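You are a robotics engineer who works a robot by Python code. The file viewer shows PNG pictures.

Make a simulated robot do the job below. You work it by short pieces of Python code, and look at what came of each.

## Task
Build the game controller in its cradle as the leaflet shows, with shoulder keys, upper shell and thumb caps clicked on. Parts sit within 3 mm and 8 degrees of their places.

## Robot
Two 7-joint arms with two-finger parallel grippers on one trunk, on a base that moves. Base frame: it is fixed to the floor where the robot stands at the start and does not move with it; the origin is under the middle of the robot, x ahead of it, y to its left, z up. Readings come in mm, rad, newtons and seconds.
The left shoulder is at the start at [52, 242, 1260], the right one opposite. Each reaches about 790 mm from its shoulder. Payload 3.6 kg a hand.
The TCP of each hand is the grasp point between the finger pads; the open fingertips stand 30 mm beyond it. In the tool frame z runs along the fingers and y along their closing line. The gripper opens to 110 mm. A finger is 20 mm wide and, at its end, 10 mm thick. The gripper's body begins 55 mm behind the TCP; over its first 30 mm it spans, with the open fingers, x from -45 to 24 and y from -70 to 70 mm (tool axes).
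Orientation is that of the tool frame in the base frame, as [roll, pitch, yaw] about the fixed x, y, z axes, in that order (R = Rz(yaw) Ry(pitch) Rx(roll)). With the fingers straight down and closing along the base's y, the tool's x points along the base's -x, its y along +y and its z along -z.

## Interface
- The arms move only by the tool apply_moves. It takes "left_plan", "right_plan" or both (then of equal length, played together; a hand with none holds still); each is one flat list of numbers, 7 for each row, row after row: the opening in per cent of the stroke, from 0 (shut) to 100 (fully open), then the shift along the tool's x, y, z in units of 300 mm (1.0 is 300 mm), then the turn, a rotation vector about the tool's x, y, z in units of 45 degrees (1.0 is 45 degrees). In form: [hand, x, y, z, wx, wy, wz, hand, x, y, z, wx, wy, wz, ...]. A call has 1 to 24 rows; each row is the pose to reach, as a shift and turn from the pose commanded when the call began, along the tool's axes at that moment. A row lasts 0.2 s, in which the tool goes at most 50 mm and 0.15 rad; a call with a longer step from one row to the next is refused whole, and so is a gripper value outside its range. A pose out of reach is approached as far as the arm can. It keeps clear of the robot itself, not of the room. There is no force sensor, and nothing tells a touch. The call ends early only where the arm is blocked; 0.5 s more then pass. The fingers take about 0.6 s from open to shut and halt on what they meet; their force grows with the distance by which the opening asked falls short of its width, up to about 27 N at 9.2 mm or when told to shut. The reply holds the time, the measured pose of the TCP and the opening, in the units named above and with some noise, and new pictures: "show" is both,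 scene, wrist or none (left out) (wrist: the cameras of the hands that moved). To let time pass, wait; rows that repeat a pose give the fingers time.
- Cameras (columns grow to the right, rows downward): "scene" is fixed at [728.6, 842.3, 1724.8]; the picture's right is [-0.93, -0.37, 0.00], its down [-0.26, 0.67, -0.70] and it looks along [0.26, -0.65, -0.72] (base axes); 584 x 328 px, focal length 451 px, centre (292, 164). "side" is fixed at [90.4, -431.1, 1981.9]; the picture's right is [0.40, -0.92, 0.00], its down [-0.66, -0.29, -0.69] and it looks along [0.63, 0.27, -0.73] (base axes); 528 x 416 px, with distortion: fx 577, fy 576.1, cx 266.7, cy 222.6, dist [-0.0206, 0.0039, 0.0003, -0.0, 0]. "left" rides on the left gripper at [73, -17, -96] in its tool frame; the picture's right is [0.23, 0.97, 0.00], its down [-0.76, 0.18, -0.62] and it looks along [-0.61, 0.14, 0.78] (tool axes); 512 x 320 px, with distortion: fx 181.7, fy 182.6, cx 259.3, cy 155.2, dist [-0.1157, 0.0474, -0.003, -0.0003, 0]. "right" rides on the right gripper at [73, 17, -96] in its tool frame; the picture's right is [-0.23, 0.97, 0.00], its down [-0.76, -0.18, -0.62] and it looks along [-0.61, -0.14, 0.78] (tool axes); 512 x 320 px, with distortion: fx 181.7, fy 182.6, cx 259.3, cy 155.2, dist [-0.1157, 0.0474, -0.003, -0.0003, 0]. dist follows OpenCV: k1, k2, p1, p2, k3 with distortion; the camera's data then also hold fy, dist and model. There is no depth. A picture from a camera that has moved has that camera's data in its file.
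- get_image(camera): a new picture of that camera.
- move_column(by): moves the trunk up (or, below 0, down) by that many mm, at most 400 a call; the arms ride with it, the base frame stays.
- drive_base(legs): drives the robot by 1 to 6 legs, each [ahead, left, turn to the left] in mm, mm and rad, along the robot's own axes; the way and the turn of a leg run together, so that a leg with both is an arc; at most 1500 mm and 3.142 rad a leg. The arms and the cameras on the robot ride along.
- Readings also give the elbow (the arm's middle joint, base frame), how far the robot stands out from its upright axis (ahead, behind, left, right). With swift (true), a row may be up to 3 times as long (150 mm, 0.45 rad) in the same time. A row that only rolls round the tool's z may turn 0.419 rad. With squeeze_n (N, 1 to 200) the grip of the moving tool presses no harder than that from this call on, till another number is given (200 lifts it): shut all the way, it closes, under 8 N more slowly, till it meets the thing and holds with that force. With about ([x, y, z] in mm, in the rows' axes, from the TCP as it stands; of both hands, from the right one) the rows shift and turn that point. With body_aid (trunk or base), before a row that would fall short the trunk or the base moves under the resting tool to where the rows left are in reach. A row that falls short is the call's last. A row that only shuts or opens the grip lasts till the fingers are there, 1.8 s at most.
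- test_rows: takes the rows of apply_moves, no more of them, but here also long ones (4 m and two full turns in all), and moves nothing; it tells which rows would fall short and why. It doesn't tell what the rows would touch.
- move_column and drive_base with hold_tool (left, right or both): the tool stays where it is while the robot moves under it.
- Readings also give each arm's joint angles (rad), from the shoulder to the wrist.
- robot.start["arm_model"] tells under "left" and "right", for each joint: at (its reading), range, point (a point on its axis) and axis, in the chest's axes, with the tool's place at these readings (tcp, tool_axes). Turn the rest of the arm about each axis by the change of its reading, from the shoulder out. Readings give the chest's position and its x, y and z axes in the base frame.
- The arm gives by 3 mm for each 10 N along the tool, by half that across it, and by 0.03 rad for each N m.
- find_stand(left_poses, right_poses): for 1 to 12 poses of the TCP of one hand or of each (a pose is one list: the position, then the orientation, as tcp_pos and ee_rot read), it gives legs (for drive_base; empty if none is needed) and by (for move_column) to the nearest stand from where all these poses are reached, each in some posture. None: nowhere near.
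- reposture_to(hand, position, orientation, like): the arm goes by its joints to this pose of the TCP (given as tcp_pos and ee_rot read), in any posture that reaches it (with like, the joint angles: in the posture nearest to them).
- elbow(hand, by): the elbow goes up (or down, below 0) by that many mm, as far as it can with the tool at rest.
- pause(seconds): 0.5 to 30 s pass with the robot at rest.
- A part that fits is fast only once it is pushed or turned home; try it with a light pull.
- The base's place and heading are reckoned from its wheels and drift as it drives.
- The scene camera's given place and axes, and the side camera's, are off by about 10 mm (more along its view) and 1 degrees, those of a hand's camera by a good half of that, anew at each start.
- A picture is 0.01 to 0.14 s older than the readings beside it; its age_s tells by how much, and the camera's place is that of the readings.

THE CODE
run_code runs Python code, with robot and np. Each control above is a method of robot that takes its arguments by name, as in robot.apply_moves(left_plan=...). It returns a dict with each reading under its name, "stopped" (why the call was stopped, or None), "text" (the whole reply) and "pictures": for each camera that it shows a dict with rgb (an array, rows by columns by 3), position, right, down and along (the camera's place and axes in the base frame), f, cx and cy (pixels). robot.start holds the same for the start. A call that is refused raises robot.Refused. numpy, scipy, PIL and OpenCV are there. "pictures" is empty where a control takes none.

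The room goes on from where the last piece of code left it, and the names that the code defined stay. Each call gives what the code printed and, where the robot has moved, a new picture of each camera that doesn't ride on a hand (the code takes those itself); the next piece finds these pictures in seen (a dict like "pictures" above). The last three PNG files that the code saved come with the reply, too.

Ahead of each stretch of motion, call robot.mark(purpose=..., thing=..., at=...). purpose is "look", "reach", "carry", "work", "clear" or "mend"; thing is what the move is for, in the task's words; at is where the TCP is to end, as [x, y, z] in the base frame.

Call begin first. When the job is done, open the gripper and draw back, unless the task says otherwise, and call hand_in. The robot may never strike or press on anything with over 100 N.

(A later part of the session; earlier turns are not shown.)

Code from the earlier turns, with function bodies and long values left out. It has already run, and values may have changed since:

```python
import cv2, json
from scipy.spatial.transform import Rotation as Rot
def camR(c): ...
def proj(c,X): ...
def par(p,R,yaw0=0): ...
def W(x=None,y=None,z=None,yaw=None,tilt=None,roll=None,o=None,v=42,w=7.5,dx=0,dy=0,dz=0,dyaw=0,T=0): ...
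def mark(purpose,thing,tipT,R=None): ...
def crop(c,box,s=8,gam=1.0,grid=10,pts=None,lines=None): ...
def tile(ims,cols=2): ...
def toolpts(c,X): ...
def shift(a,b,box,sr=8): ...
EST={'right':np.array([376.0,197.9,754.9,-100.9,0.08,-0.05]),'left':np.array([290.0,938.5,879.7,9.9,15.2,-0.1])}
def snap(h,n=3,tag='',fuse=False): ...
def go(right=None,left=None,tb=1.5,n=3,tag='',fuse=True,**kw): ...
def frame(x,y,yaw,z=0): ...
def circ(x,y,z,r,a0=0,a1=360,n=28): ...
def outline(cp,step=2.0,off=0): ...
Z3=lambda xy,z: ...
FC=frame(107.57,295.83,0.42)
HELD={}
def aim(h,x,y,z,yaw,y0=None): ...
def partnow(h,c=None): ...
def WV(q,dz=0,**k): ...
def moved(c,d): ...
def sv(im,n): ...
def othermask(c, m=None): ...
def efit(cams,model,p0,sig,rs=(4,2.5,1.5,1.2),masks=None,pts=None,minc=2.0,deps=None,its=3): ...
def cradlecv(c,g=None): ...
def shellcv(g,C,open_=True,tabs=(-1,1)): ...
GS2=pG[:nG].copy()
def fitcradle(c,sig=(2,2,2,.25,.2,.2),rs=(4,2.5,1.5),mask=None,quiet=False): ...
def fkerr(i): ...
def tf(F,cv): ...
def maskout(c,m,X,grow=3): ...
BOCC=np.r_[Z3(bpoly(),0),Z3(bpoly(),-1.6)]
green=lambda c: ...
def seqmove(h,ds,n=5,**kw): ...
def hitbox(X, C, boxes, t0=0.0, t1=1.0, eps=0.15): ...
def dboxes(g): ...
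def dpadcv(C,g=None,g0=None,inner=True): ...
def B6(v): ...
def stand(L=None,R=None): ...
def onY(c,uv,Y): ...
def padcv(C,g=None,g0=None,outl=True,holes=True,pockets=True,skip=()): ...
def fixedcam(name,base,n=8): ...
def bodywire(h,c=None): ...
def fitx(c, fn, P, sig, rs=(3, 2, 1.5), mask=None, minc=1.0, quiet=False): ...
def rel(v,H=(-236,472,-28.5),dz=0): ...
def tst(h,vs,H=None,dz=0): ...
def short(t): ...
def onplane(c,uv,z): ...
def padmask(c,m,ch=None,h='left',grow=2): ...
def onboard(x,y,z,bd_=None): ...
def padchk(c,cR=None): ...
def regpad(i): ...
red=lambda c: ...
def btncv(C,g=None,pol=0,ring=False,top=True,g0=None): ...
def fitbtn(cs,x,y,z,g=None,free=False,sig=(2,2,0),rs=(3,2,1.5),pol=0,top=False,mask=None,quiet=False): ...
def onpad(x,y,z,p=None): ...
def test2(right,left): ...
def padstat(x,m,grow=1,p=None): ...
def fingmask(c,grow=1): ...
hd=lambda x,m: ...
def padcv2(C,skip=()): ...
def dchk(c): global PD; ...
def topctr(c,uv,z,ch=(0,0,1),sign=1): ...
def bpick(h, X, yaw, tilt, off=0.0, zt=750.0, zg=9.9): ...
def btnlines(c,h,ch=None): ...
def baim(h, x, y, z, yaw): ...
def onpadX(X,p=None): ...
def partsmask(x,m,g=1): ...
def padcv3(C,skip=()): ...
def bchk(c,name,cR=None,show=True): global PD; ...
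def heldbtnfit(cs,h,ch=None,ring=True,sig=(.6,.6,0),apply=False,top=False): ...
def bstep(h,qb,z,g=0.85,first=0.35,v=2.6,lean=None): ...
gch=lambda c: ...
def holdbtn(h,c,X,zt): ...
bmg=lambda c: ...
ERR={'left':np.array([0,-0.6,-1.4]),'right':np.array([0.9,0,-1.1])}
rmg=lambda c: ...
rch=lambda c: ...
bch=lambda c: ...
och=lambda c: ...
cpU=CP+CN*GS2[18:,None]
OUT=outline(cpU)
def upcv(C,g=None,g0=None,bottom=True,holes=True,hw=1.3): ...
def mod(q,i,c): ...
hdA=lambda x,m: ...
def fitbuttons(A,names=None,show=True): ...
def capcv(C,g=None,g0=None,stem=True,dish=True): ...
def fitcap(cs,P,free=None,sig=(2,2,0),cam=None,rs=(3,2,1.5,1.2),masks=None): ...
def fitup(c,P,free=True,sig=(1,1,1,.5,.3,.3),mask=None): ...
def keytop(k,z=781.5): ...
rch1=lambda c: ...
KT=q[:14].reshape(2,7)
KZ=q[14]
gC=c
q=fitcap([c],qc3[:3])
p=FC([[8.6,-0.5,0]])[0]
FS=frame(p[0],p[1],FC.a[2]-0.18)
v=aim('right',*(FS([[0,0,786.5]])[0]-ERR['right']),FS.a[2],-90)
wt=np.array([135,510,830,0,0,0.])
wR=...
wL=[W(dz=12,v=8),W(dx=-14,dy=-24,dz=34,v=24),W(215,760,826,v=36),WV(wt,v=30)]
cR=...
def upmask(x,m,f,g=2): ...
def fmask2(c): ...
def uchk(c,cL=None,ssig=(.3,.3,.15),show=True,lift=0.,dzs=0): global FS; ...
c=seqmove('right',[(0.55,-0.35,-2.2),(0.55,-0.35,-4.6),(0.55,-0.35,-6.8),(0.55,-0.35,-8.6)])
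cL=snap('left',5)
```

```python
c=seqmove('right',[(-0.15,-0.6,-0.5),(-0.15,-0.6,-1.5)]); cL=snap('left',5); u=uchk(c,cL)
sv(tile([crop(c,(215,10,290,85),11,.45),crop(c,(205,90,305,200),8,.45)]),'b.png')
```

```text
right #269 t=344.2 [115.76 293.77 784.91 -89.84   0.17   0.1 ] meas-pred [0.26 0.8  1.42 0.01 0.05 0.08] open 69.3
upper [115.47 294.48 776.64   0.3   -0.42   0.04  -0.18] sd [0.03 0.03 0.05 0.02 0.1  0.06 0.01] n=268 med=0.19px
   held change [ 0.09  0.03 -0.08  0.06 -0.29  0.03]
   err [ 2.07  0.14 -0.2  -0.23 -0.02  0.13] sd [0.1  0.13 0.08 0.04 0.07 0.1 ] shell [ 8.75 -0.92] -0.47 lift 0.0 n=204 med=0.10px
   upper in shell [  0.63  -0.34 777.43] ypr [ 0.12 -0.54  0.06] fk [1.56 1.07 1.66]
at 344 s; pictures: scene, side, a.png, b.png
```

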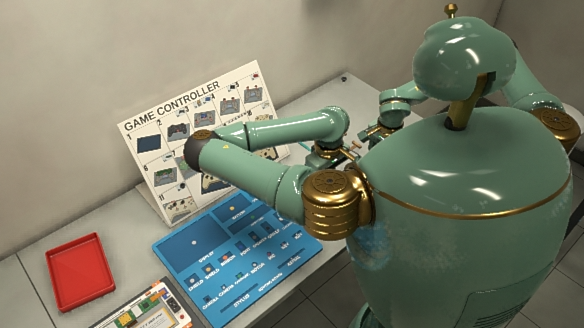

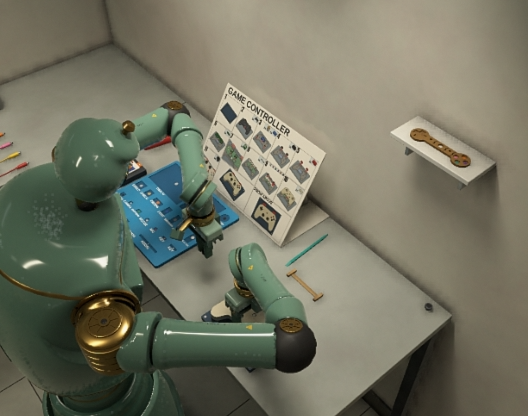

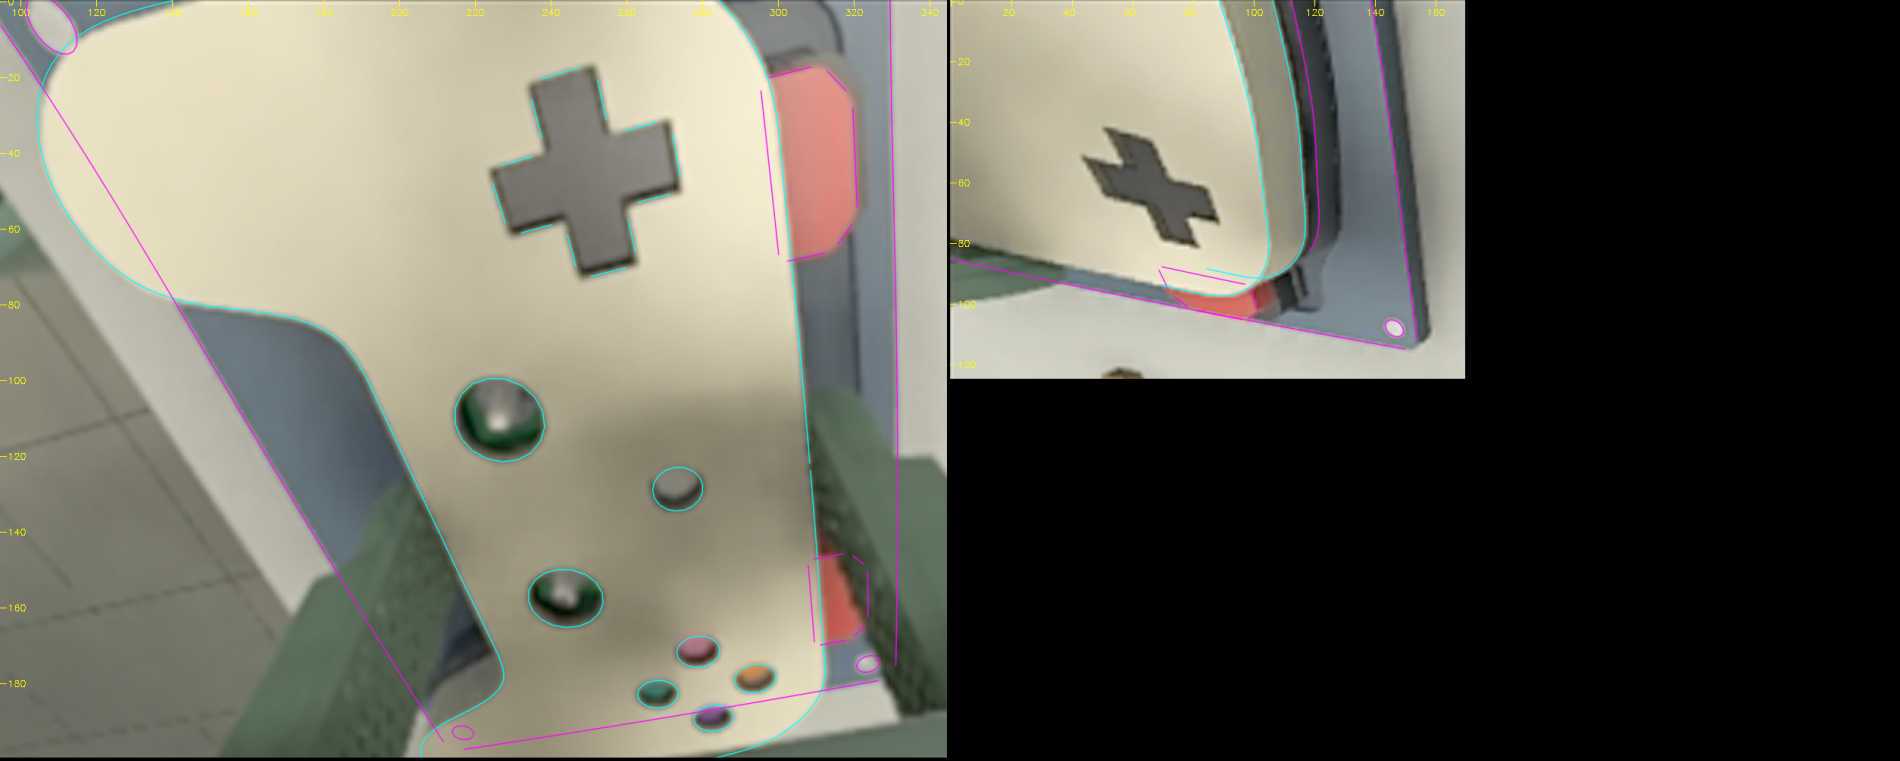

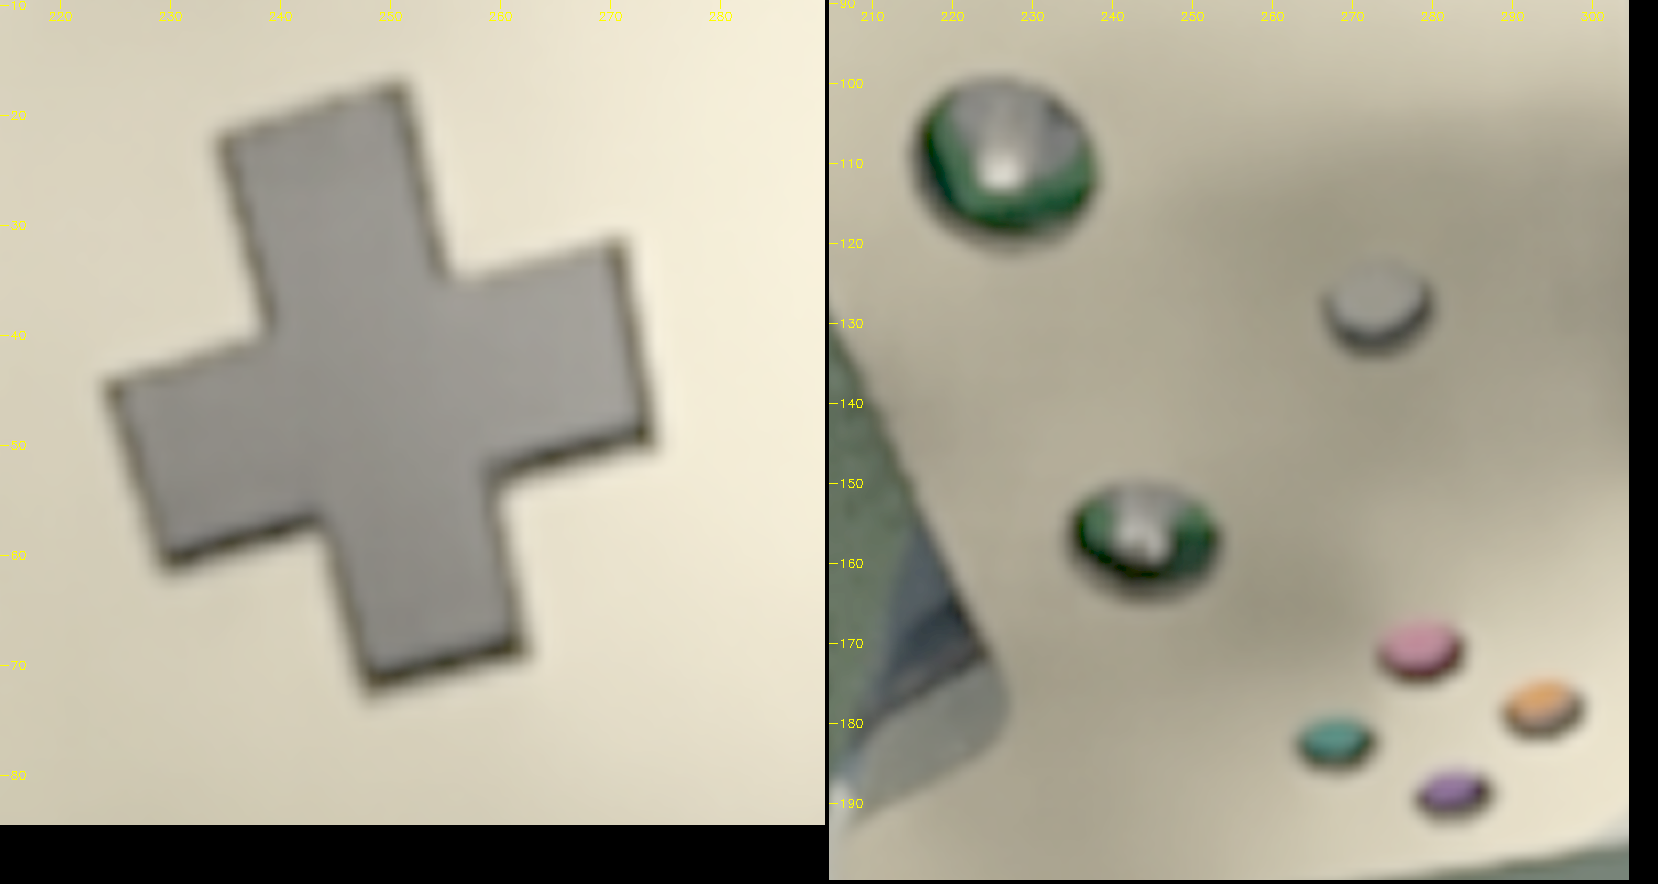

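```python
c=seqmove('right',[(-0.45,0.25,0),(-0.45,0.25,-0.8),(-0.45,0.25,-2.2)]); cL=snap('left',5); u=uchk(c,cL)
sv(tile([crop(c,(215,10,290,85),11,.45),crop(c,(205,90,305,200),8,.45)]),'b.png')
```

```text
right #271 t=345.2 [115.31 294.02 782.71 -89.84   0.17   0.1 ] meas-pred [ 0.07  0.59  0.41  0.02 -0.03  0.03] open 69.3
upper [115.1  294.71 774.57   0.28  -0.54   0.1   -0.28] sd [0.03 0.03 0.05 0.02 0.09 0.06 0.01] n=274 med=0.19px
   held change [ 0.17  0.01  0.05  0.05 -0.42  0.09]
   err [ 1.92 -0.17 -0.88 -0.22 -0.04  0.08] sd [0.09 0.11 0.08 0.04 0.07 0.1 ] shell [ 8.69 -1.34] -0.4 lift 0.0 n=194 med=0.11px
   upper in shell [  0.17  -0.   774.68] ypr [ 0.05 -0.63  0.14] fk [1.61 1.12 1.53]
at 345 s; pictures: scene, side, a.png, b.png
```

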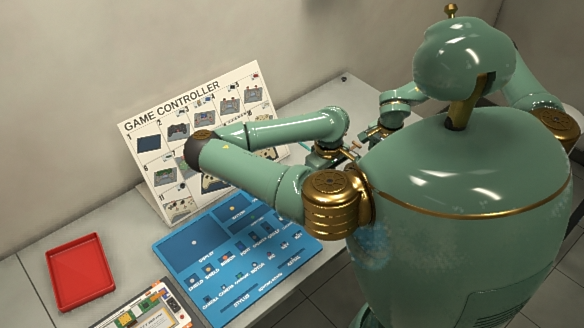

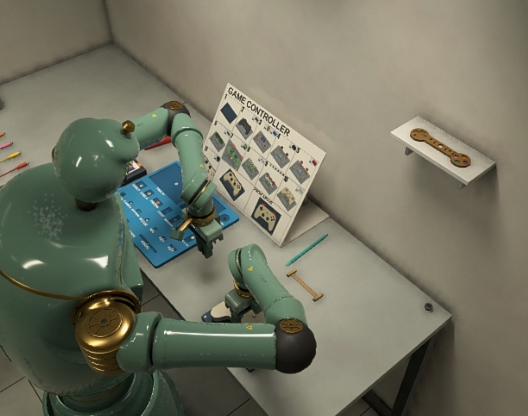

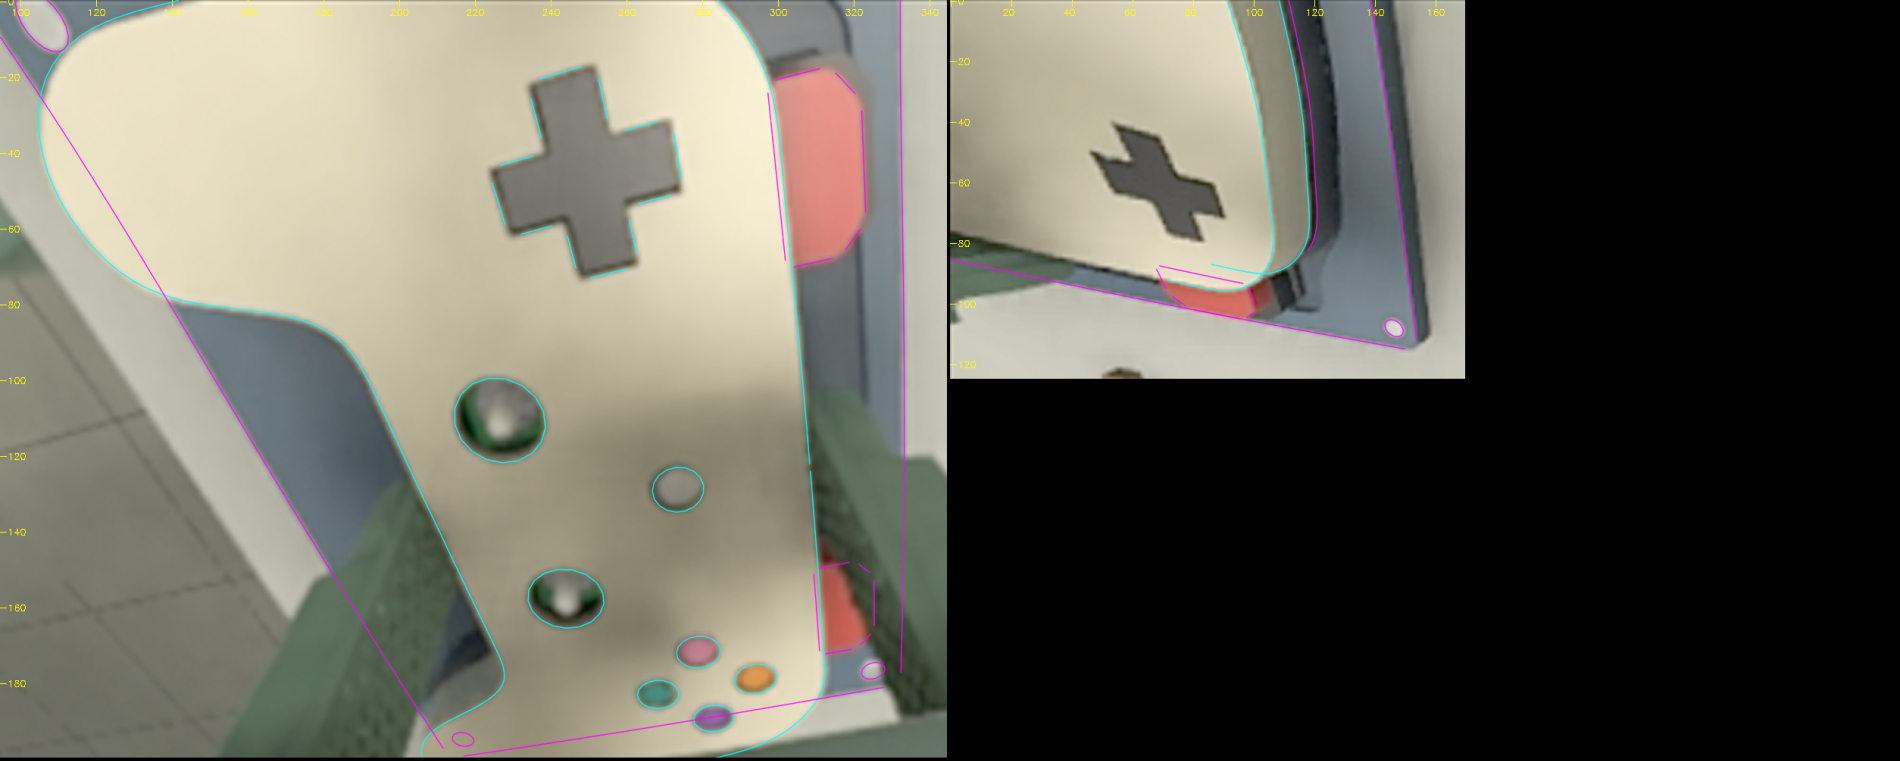

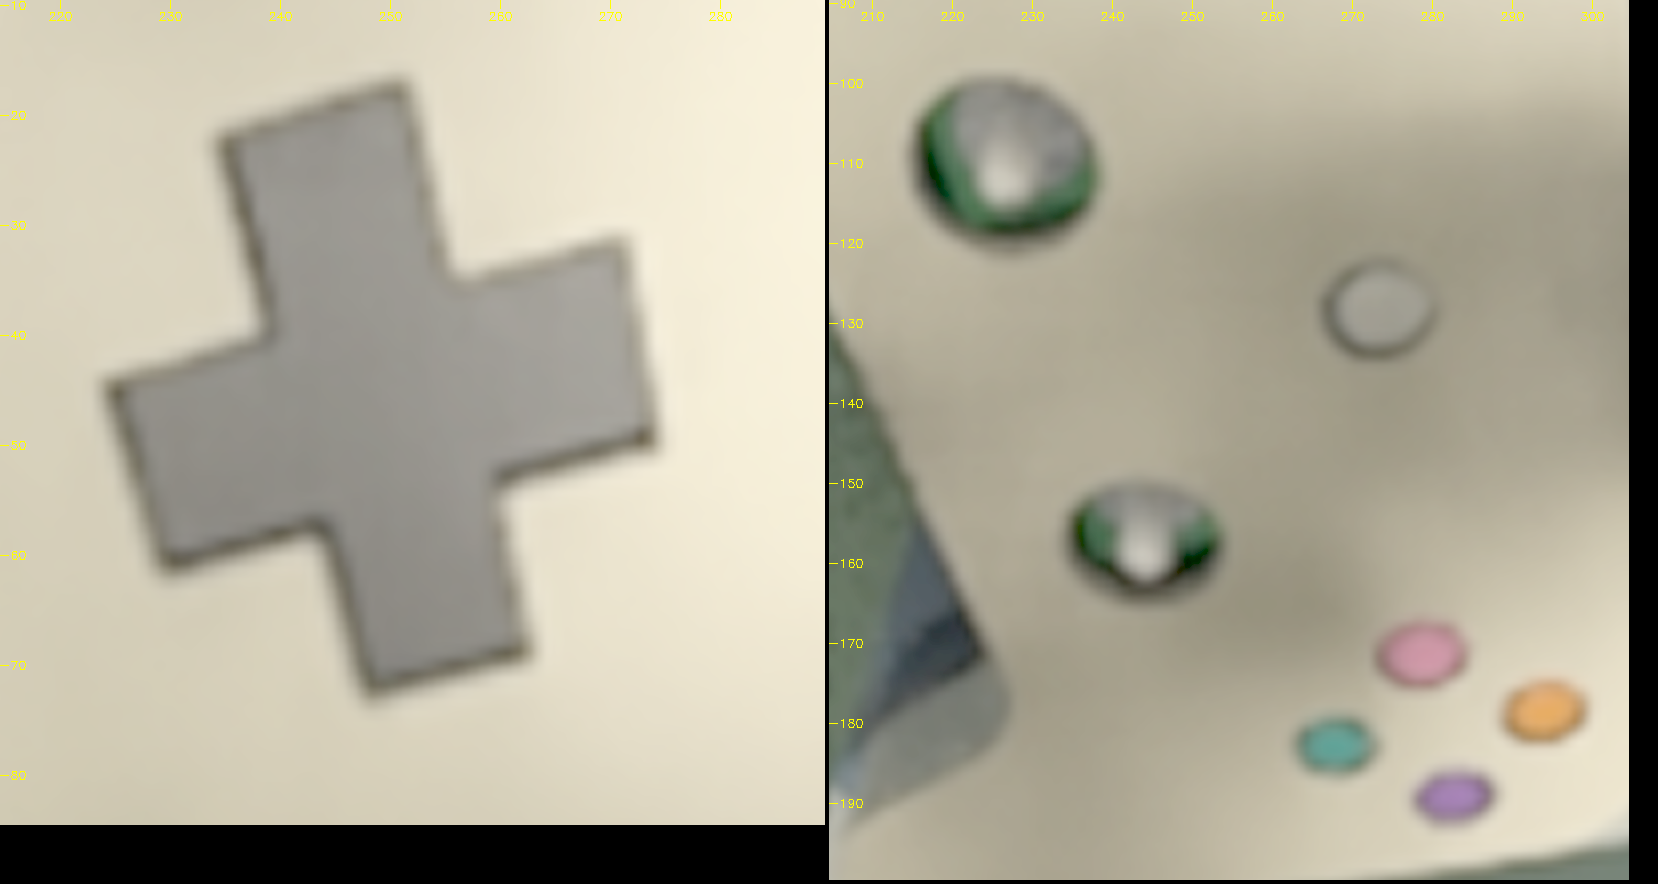

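```python
FS=uchk.F
c=seqmove('right',[(0,0.1,-1.5),(0,0.2,-3.0),(0,0.2,-4.4)]); cL=snap('left',5); u=uchk(c,cL); touchU=c
sv(tile([crop(c,(205,90,305,200),8,.45),crop(cL,(20,0,170,125),6,.45)]),'b.png')
```

```text
right #273 t=346.2 [115.31 294.22 778.31 -89.84   0.17   0.1 ] meas-pred [ 0.45  0.59  1.9   0.1  -0.3  -0.13] open 69.3
upper [115.1  294.86 772.19   0.3   -0.6    0.12  -0.3 ] sd [0.03 0.03 0.06 0.02 0.1  0.06 0.01] n=268 med=0.24px
   held change [ 0.17 -0.03  0.18  0.06 -0.48  0.11]
   err [ 1.39  0.41  1.11 -0.24 -0.3  -0.07] sd [0.09 0.11 0.08 0.04 0.07 0.1 ] shell [ 8.24 -1.17] -0.34 lift 0.0 n=206 med=0.11px
   upper in shell [  0.07   0.59 772.41] ypr [-0.02 -0.54  0.43] fk [1.06 1.32 3.11]
at 346 s; pictures: scene, side, a.png, b.png
```

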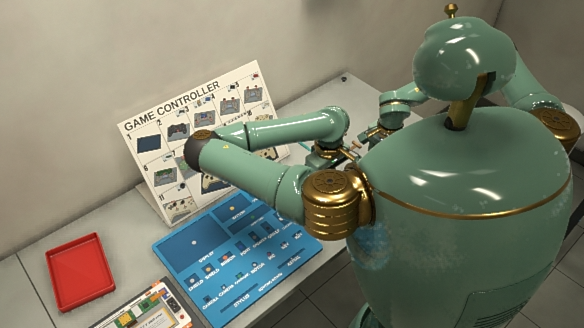

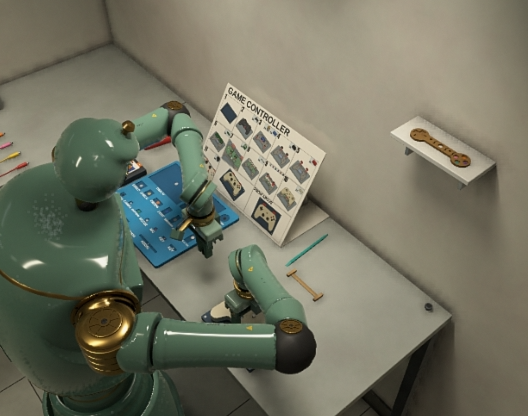

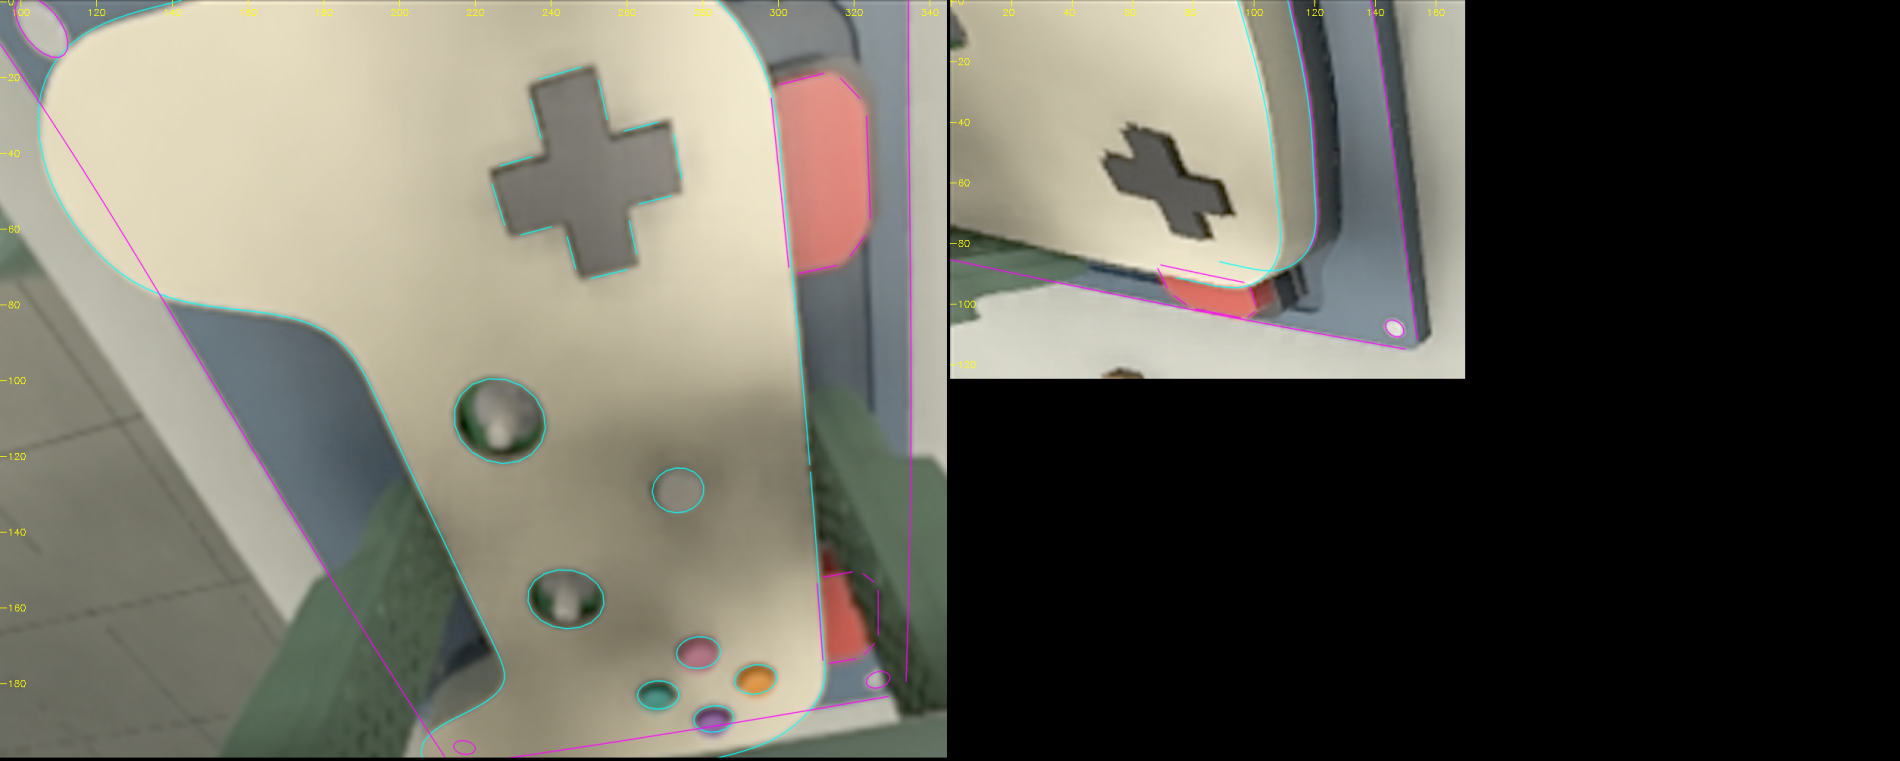

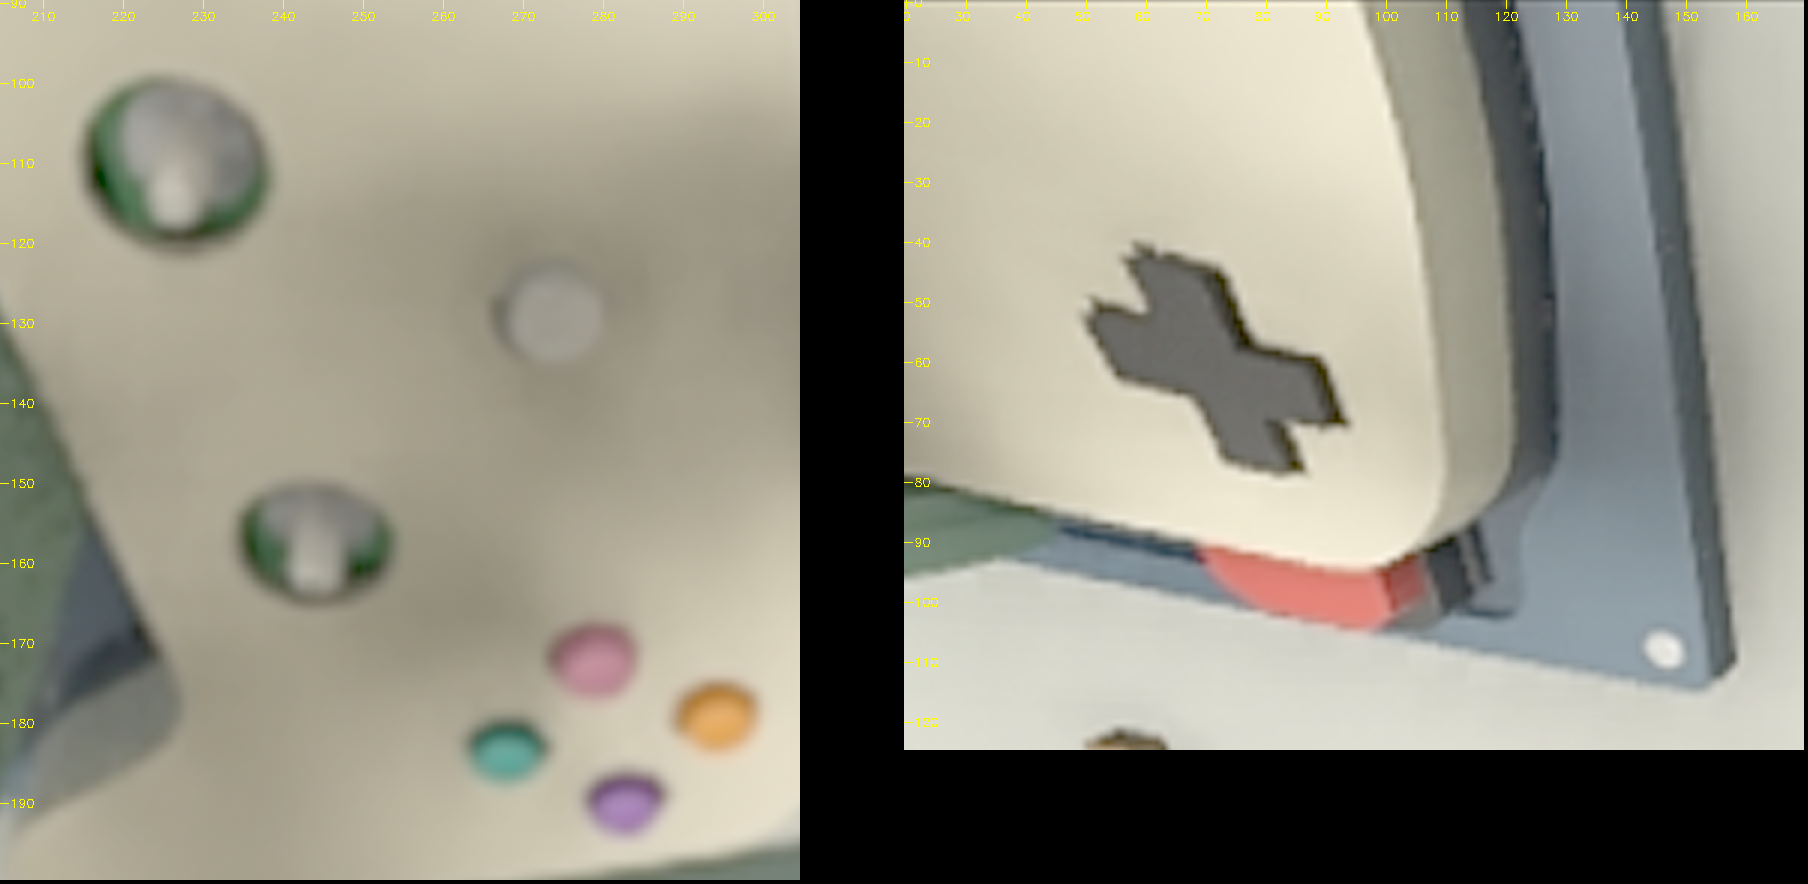

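```python
from scipy.spatial import cKDTree
Of=outline(cpU,step=0.2); T_=cKDTree(Of)
for nm,P in(('board',BOCC[:8,:2]),('lobe',circ(9,52.1,0,19.46,n=60)[:,:2]),('motor',circ(-47,66.8,0,7.5,n=40)[:,:2])):
    d=T_.query(P)[0]; print(nm,np.round(d,1) if len(d)<10 else round(d.min(),1))
print(np.round([fkerr(i) for i in(265,267,269,271,273)],2))
a=uchk.A[1]; 
sv(tile([crop(cL,(85,20,140,100),14,.4),crop(touchU,(195,150,245,205),16,.45)]),'a.png')
```

```text
board [ 5.3  5.3  6.2 11.7  6.6  6.6 11.7  6.2]
lobe 6.1
motor 9.3
[[-0.16  0.91  1.48  0.03  0.04  0.37]
 [ 1.11  1.92  2.49  0.05 -0.    0.09]
 [ 1.56  1.07  1.66 -0.03  0.06  0.02]
 [ 1.61  1.12  1.53  0.13 -0.05  0.14]
 [ 1.06  1.32  3.11 -0.04 -0.13 -0.09]]
at 346 s; pictures: a.png
```

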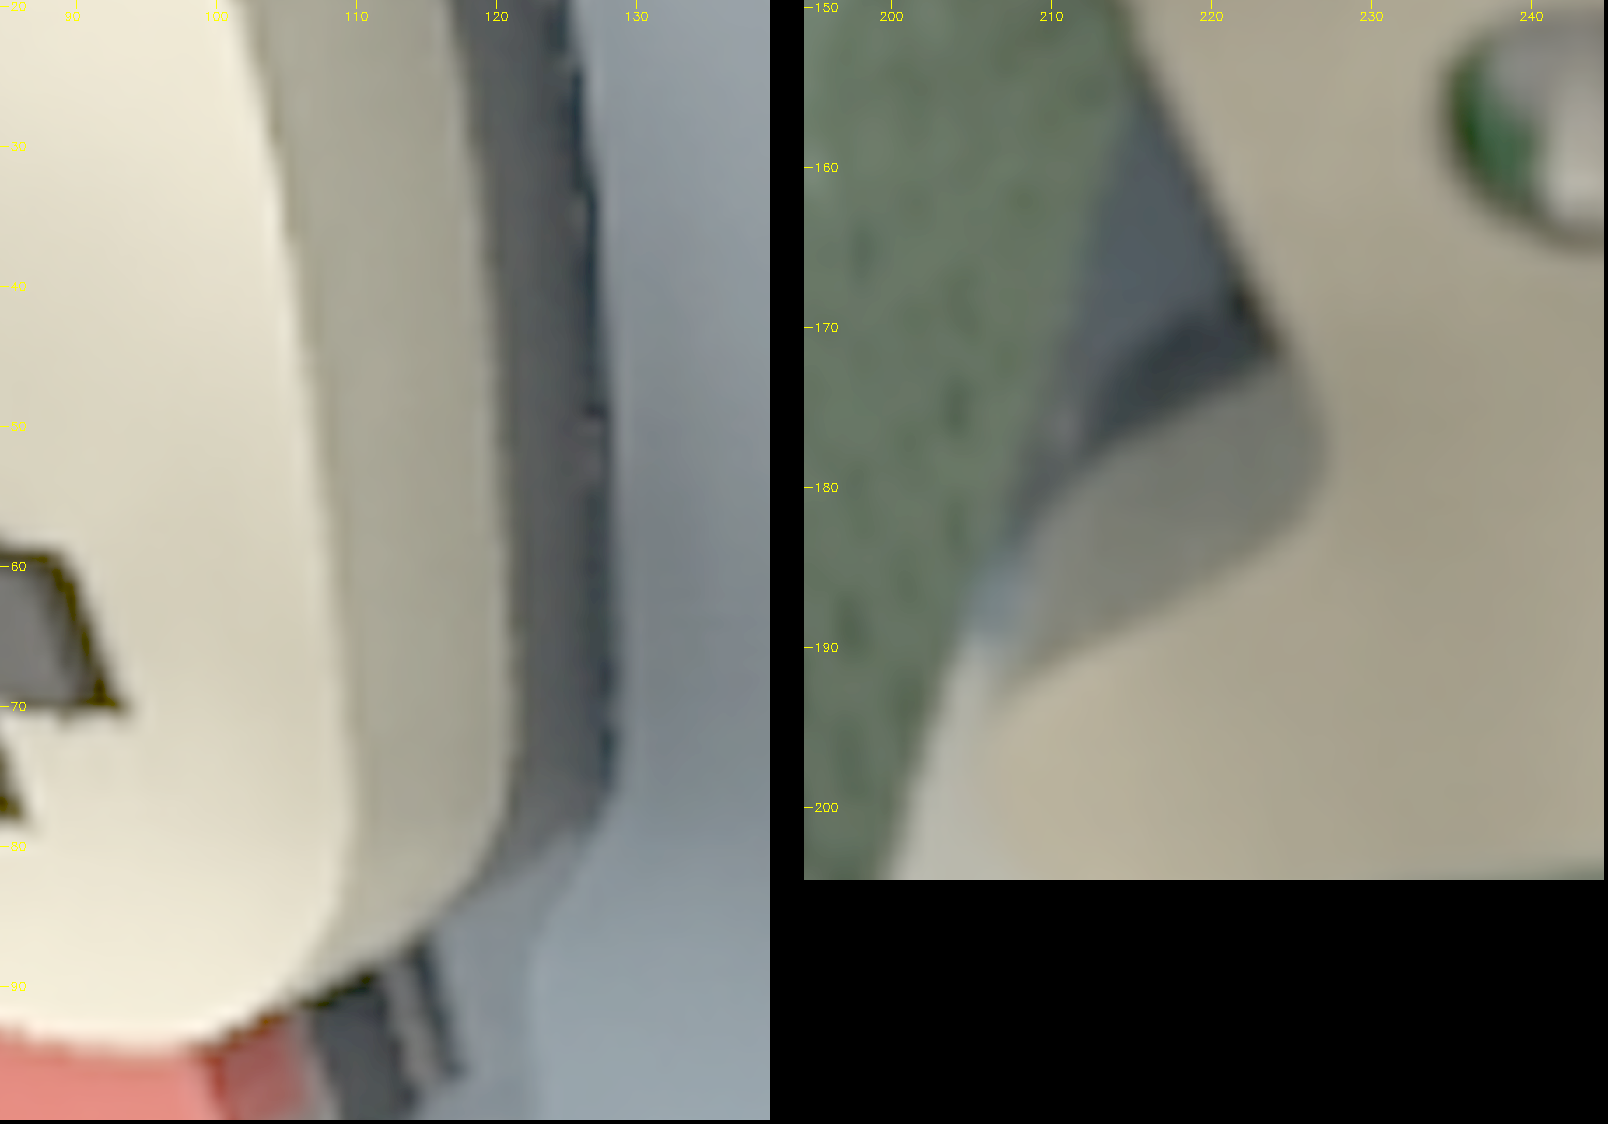

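```python
mark('work','upper shell',EST['right']-[0,0,1.5,0,0,0])
c=seqmove('right',[(0,-0.2,-1.7),(0,-0.3,-3.4),(0,-0.3,-5.0),(0,-0.3,-5.0)]); cL=snap('left',5); u=uchk(c,cL); pressU=c
for nm,bx in(('key',(304,14,328,76)),('stickA',(220,102,234,120)),('shell edge',(100,10,140,70))): print(nm,shift(touchU,c,bx,4))
sv(tile([crop(c,(205,90,305,200),8,.45),crop(cL,(20,0,170,125),6,.45)]),'b.png')
```

```text
right #275 t=347.1 [115.31 293.92 773.31 -89.84   0.17   0.1 ] meas-pred [ 0.49  0.9   6.9   0.1  -0.3  -0.14] open 69.3
upper [115.1  294.57 772.2    0.3   -0.62   0.14  -0.3 ] sd [0.03 0.03 0.06 0.02 0.1  0.06 0.01] n=267 med=0.24px
   held change [ 0.17 -0.03  0.18  0.06 -0.49  0.13]
   err [ 1.39  0.72  6.06 -0.23 -0.29 -0.05] sd [0.1  0.11 0.08 0.04 0.07 0.11] shell [ 8.24 -1.14] -0.34 lift 0.0 n=206 med=0.12px
   upper in shell [  0.06   0.58 772.36] ypr [-0.02 -0.57  0.43] fk [0.31 0.88 8.92]
key (array([0.07, 0.02], dtype=float32), 0.9993308186531067)
stickA (array([ 0.08, -0.09], dtype=float32), 0.9941679835319519)
shell edge (array([-0.07,  0.02], dtype=float32), 0.9994229674339294)
at 347 s; pictures: scene, side, a.png, b.png
```

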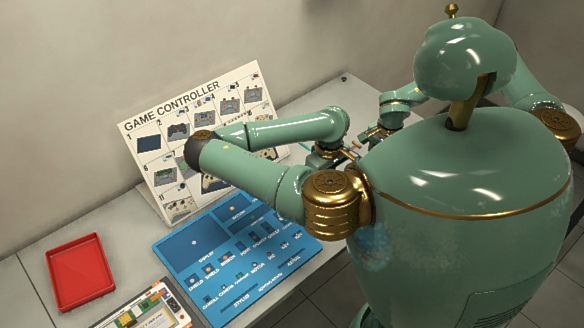

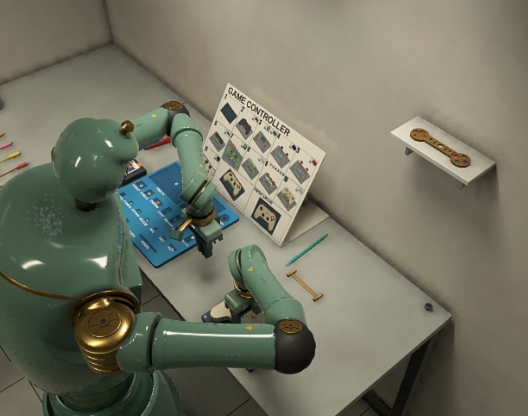

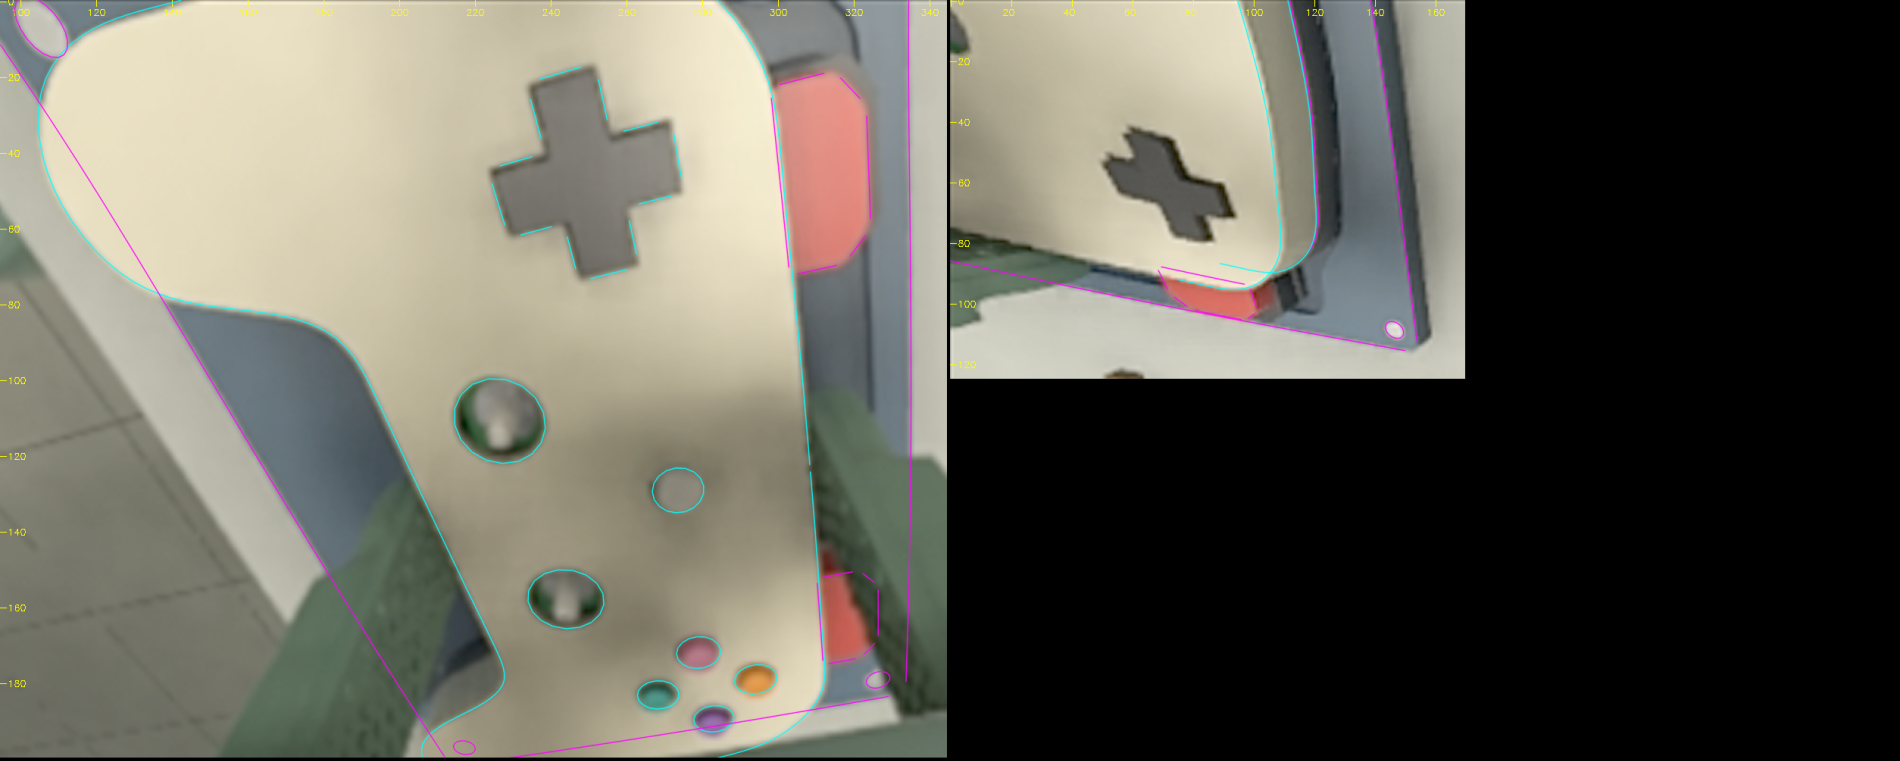

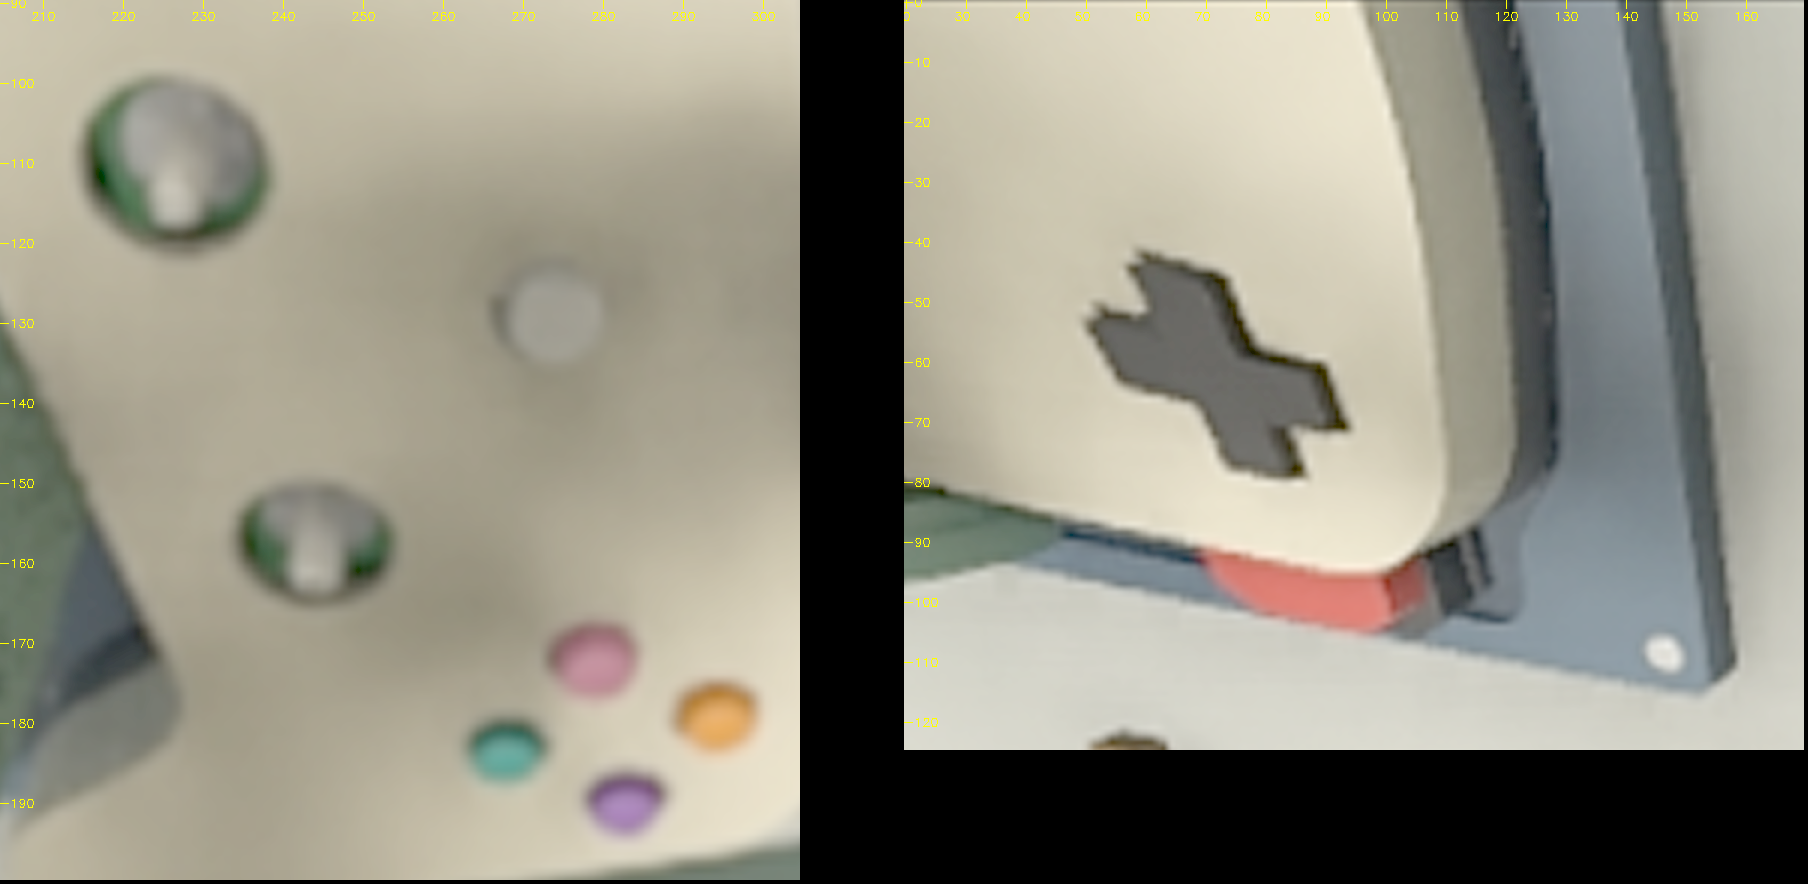

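```python
c=seqmove('right',[(0,0.2,3.5),(0,0.4,7.0),(0,0.4,9.2),(0,0.4,9.2)]); cL2=snap('left',5); pullU=c
for nm,bx in(('key',(304,14,328,76)),('stickA',(220,102,234,120)),('stickB',(238,152,251,164)),('pink',(272,165,286,179)),('shell edge',(120,60,160,90)),('cradle edge',(328,30,342,90)),('screw',(96,1,108,10))): print(nm,shift(pressU,c,bx,5))
u=uchk(c,cL2,dzs=2)
sv(tile([crop(cL,(20,0,170,125),6,.45),crop(cL2,(20,0,170,125),6,.45)]),'b.png')
```

```text
right #277 t=348.3 [115.31 294.32 782.51 -89.84   0.17   0.1 ] meas-pred [ 0.19  1.72  0.03  0.06 -0.06  0.12] open 69.3
key (array([-0.05,  0.  ], dtype=float32), 0.9783928990364075)
stickA (array([-0.06, -0.05], dtype=float32), 0.9922500848770142)
stickB (array([ 0.03, -0.12], dtype=float32), 0.9979627132415771)
pink (array([ 0.07, -0.02], dtype=float32), 0.9920943379402161)
shell edge (array([ 0.45, -0.06], dtype=float32), 0.9967888593673706)
cradle edge (array([-1.82, -2.31], dtype=float32), 0.9928192496299744)
screw (array([1.12, 0.77], dtype=float32), 0.9949086904525757)
upper [115.1  294.96 774.48   0.3   -0.59   0.11  -0.3 ] sd [0.03 0.03 0.06 0.02 0.1  0.06 0.01] n=270 med=0.25px
   held change [ 0.17 -0.04  0.16  0.07 -0.46  0.1 ]
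   err [ 1.93  0.3  -1.1  -0.22 -0.04  0.09] sd [0.1  0.16 0.09 0.04 0.07 0.11] shell [ 8.51 -1.02] -0.35 lift 2.63 n=203 med=0.10px
   upper in shell [  0.35   0.38 774.38] ypr [ 0.02 -0.67  0.15] fk [1.73 1.5  0.36]
at 348 s; pictures: scene, side, a.png, b.png
```

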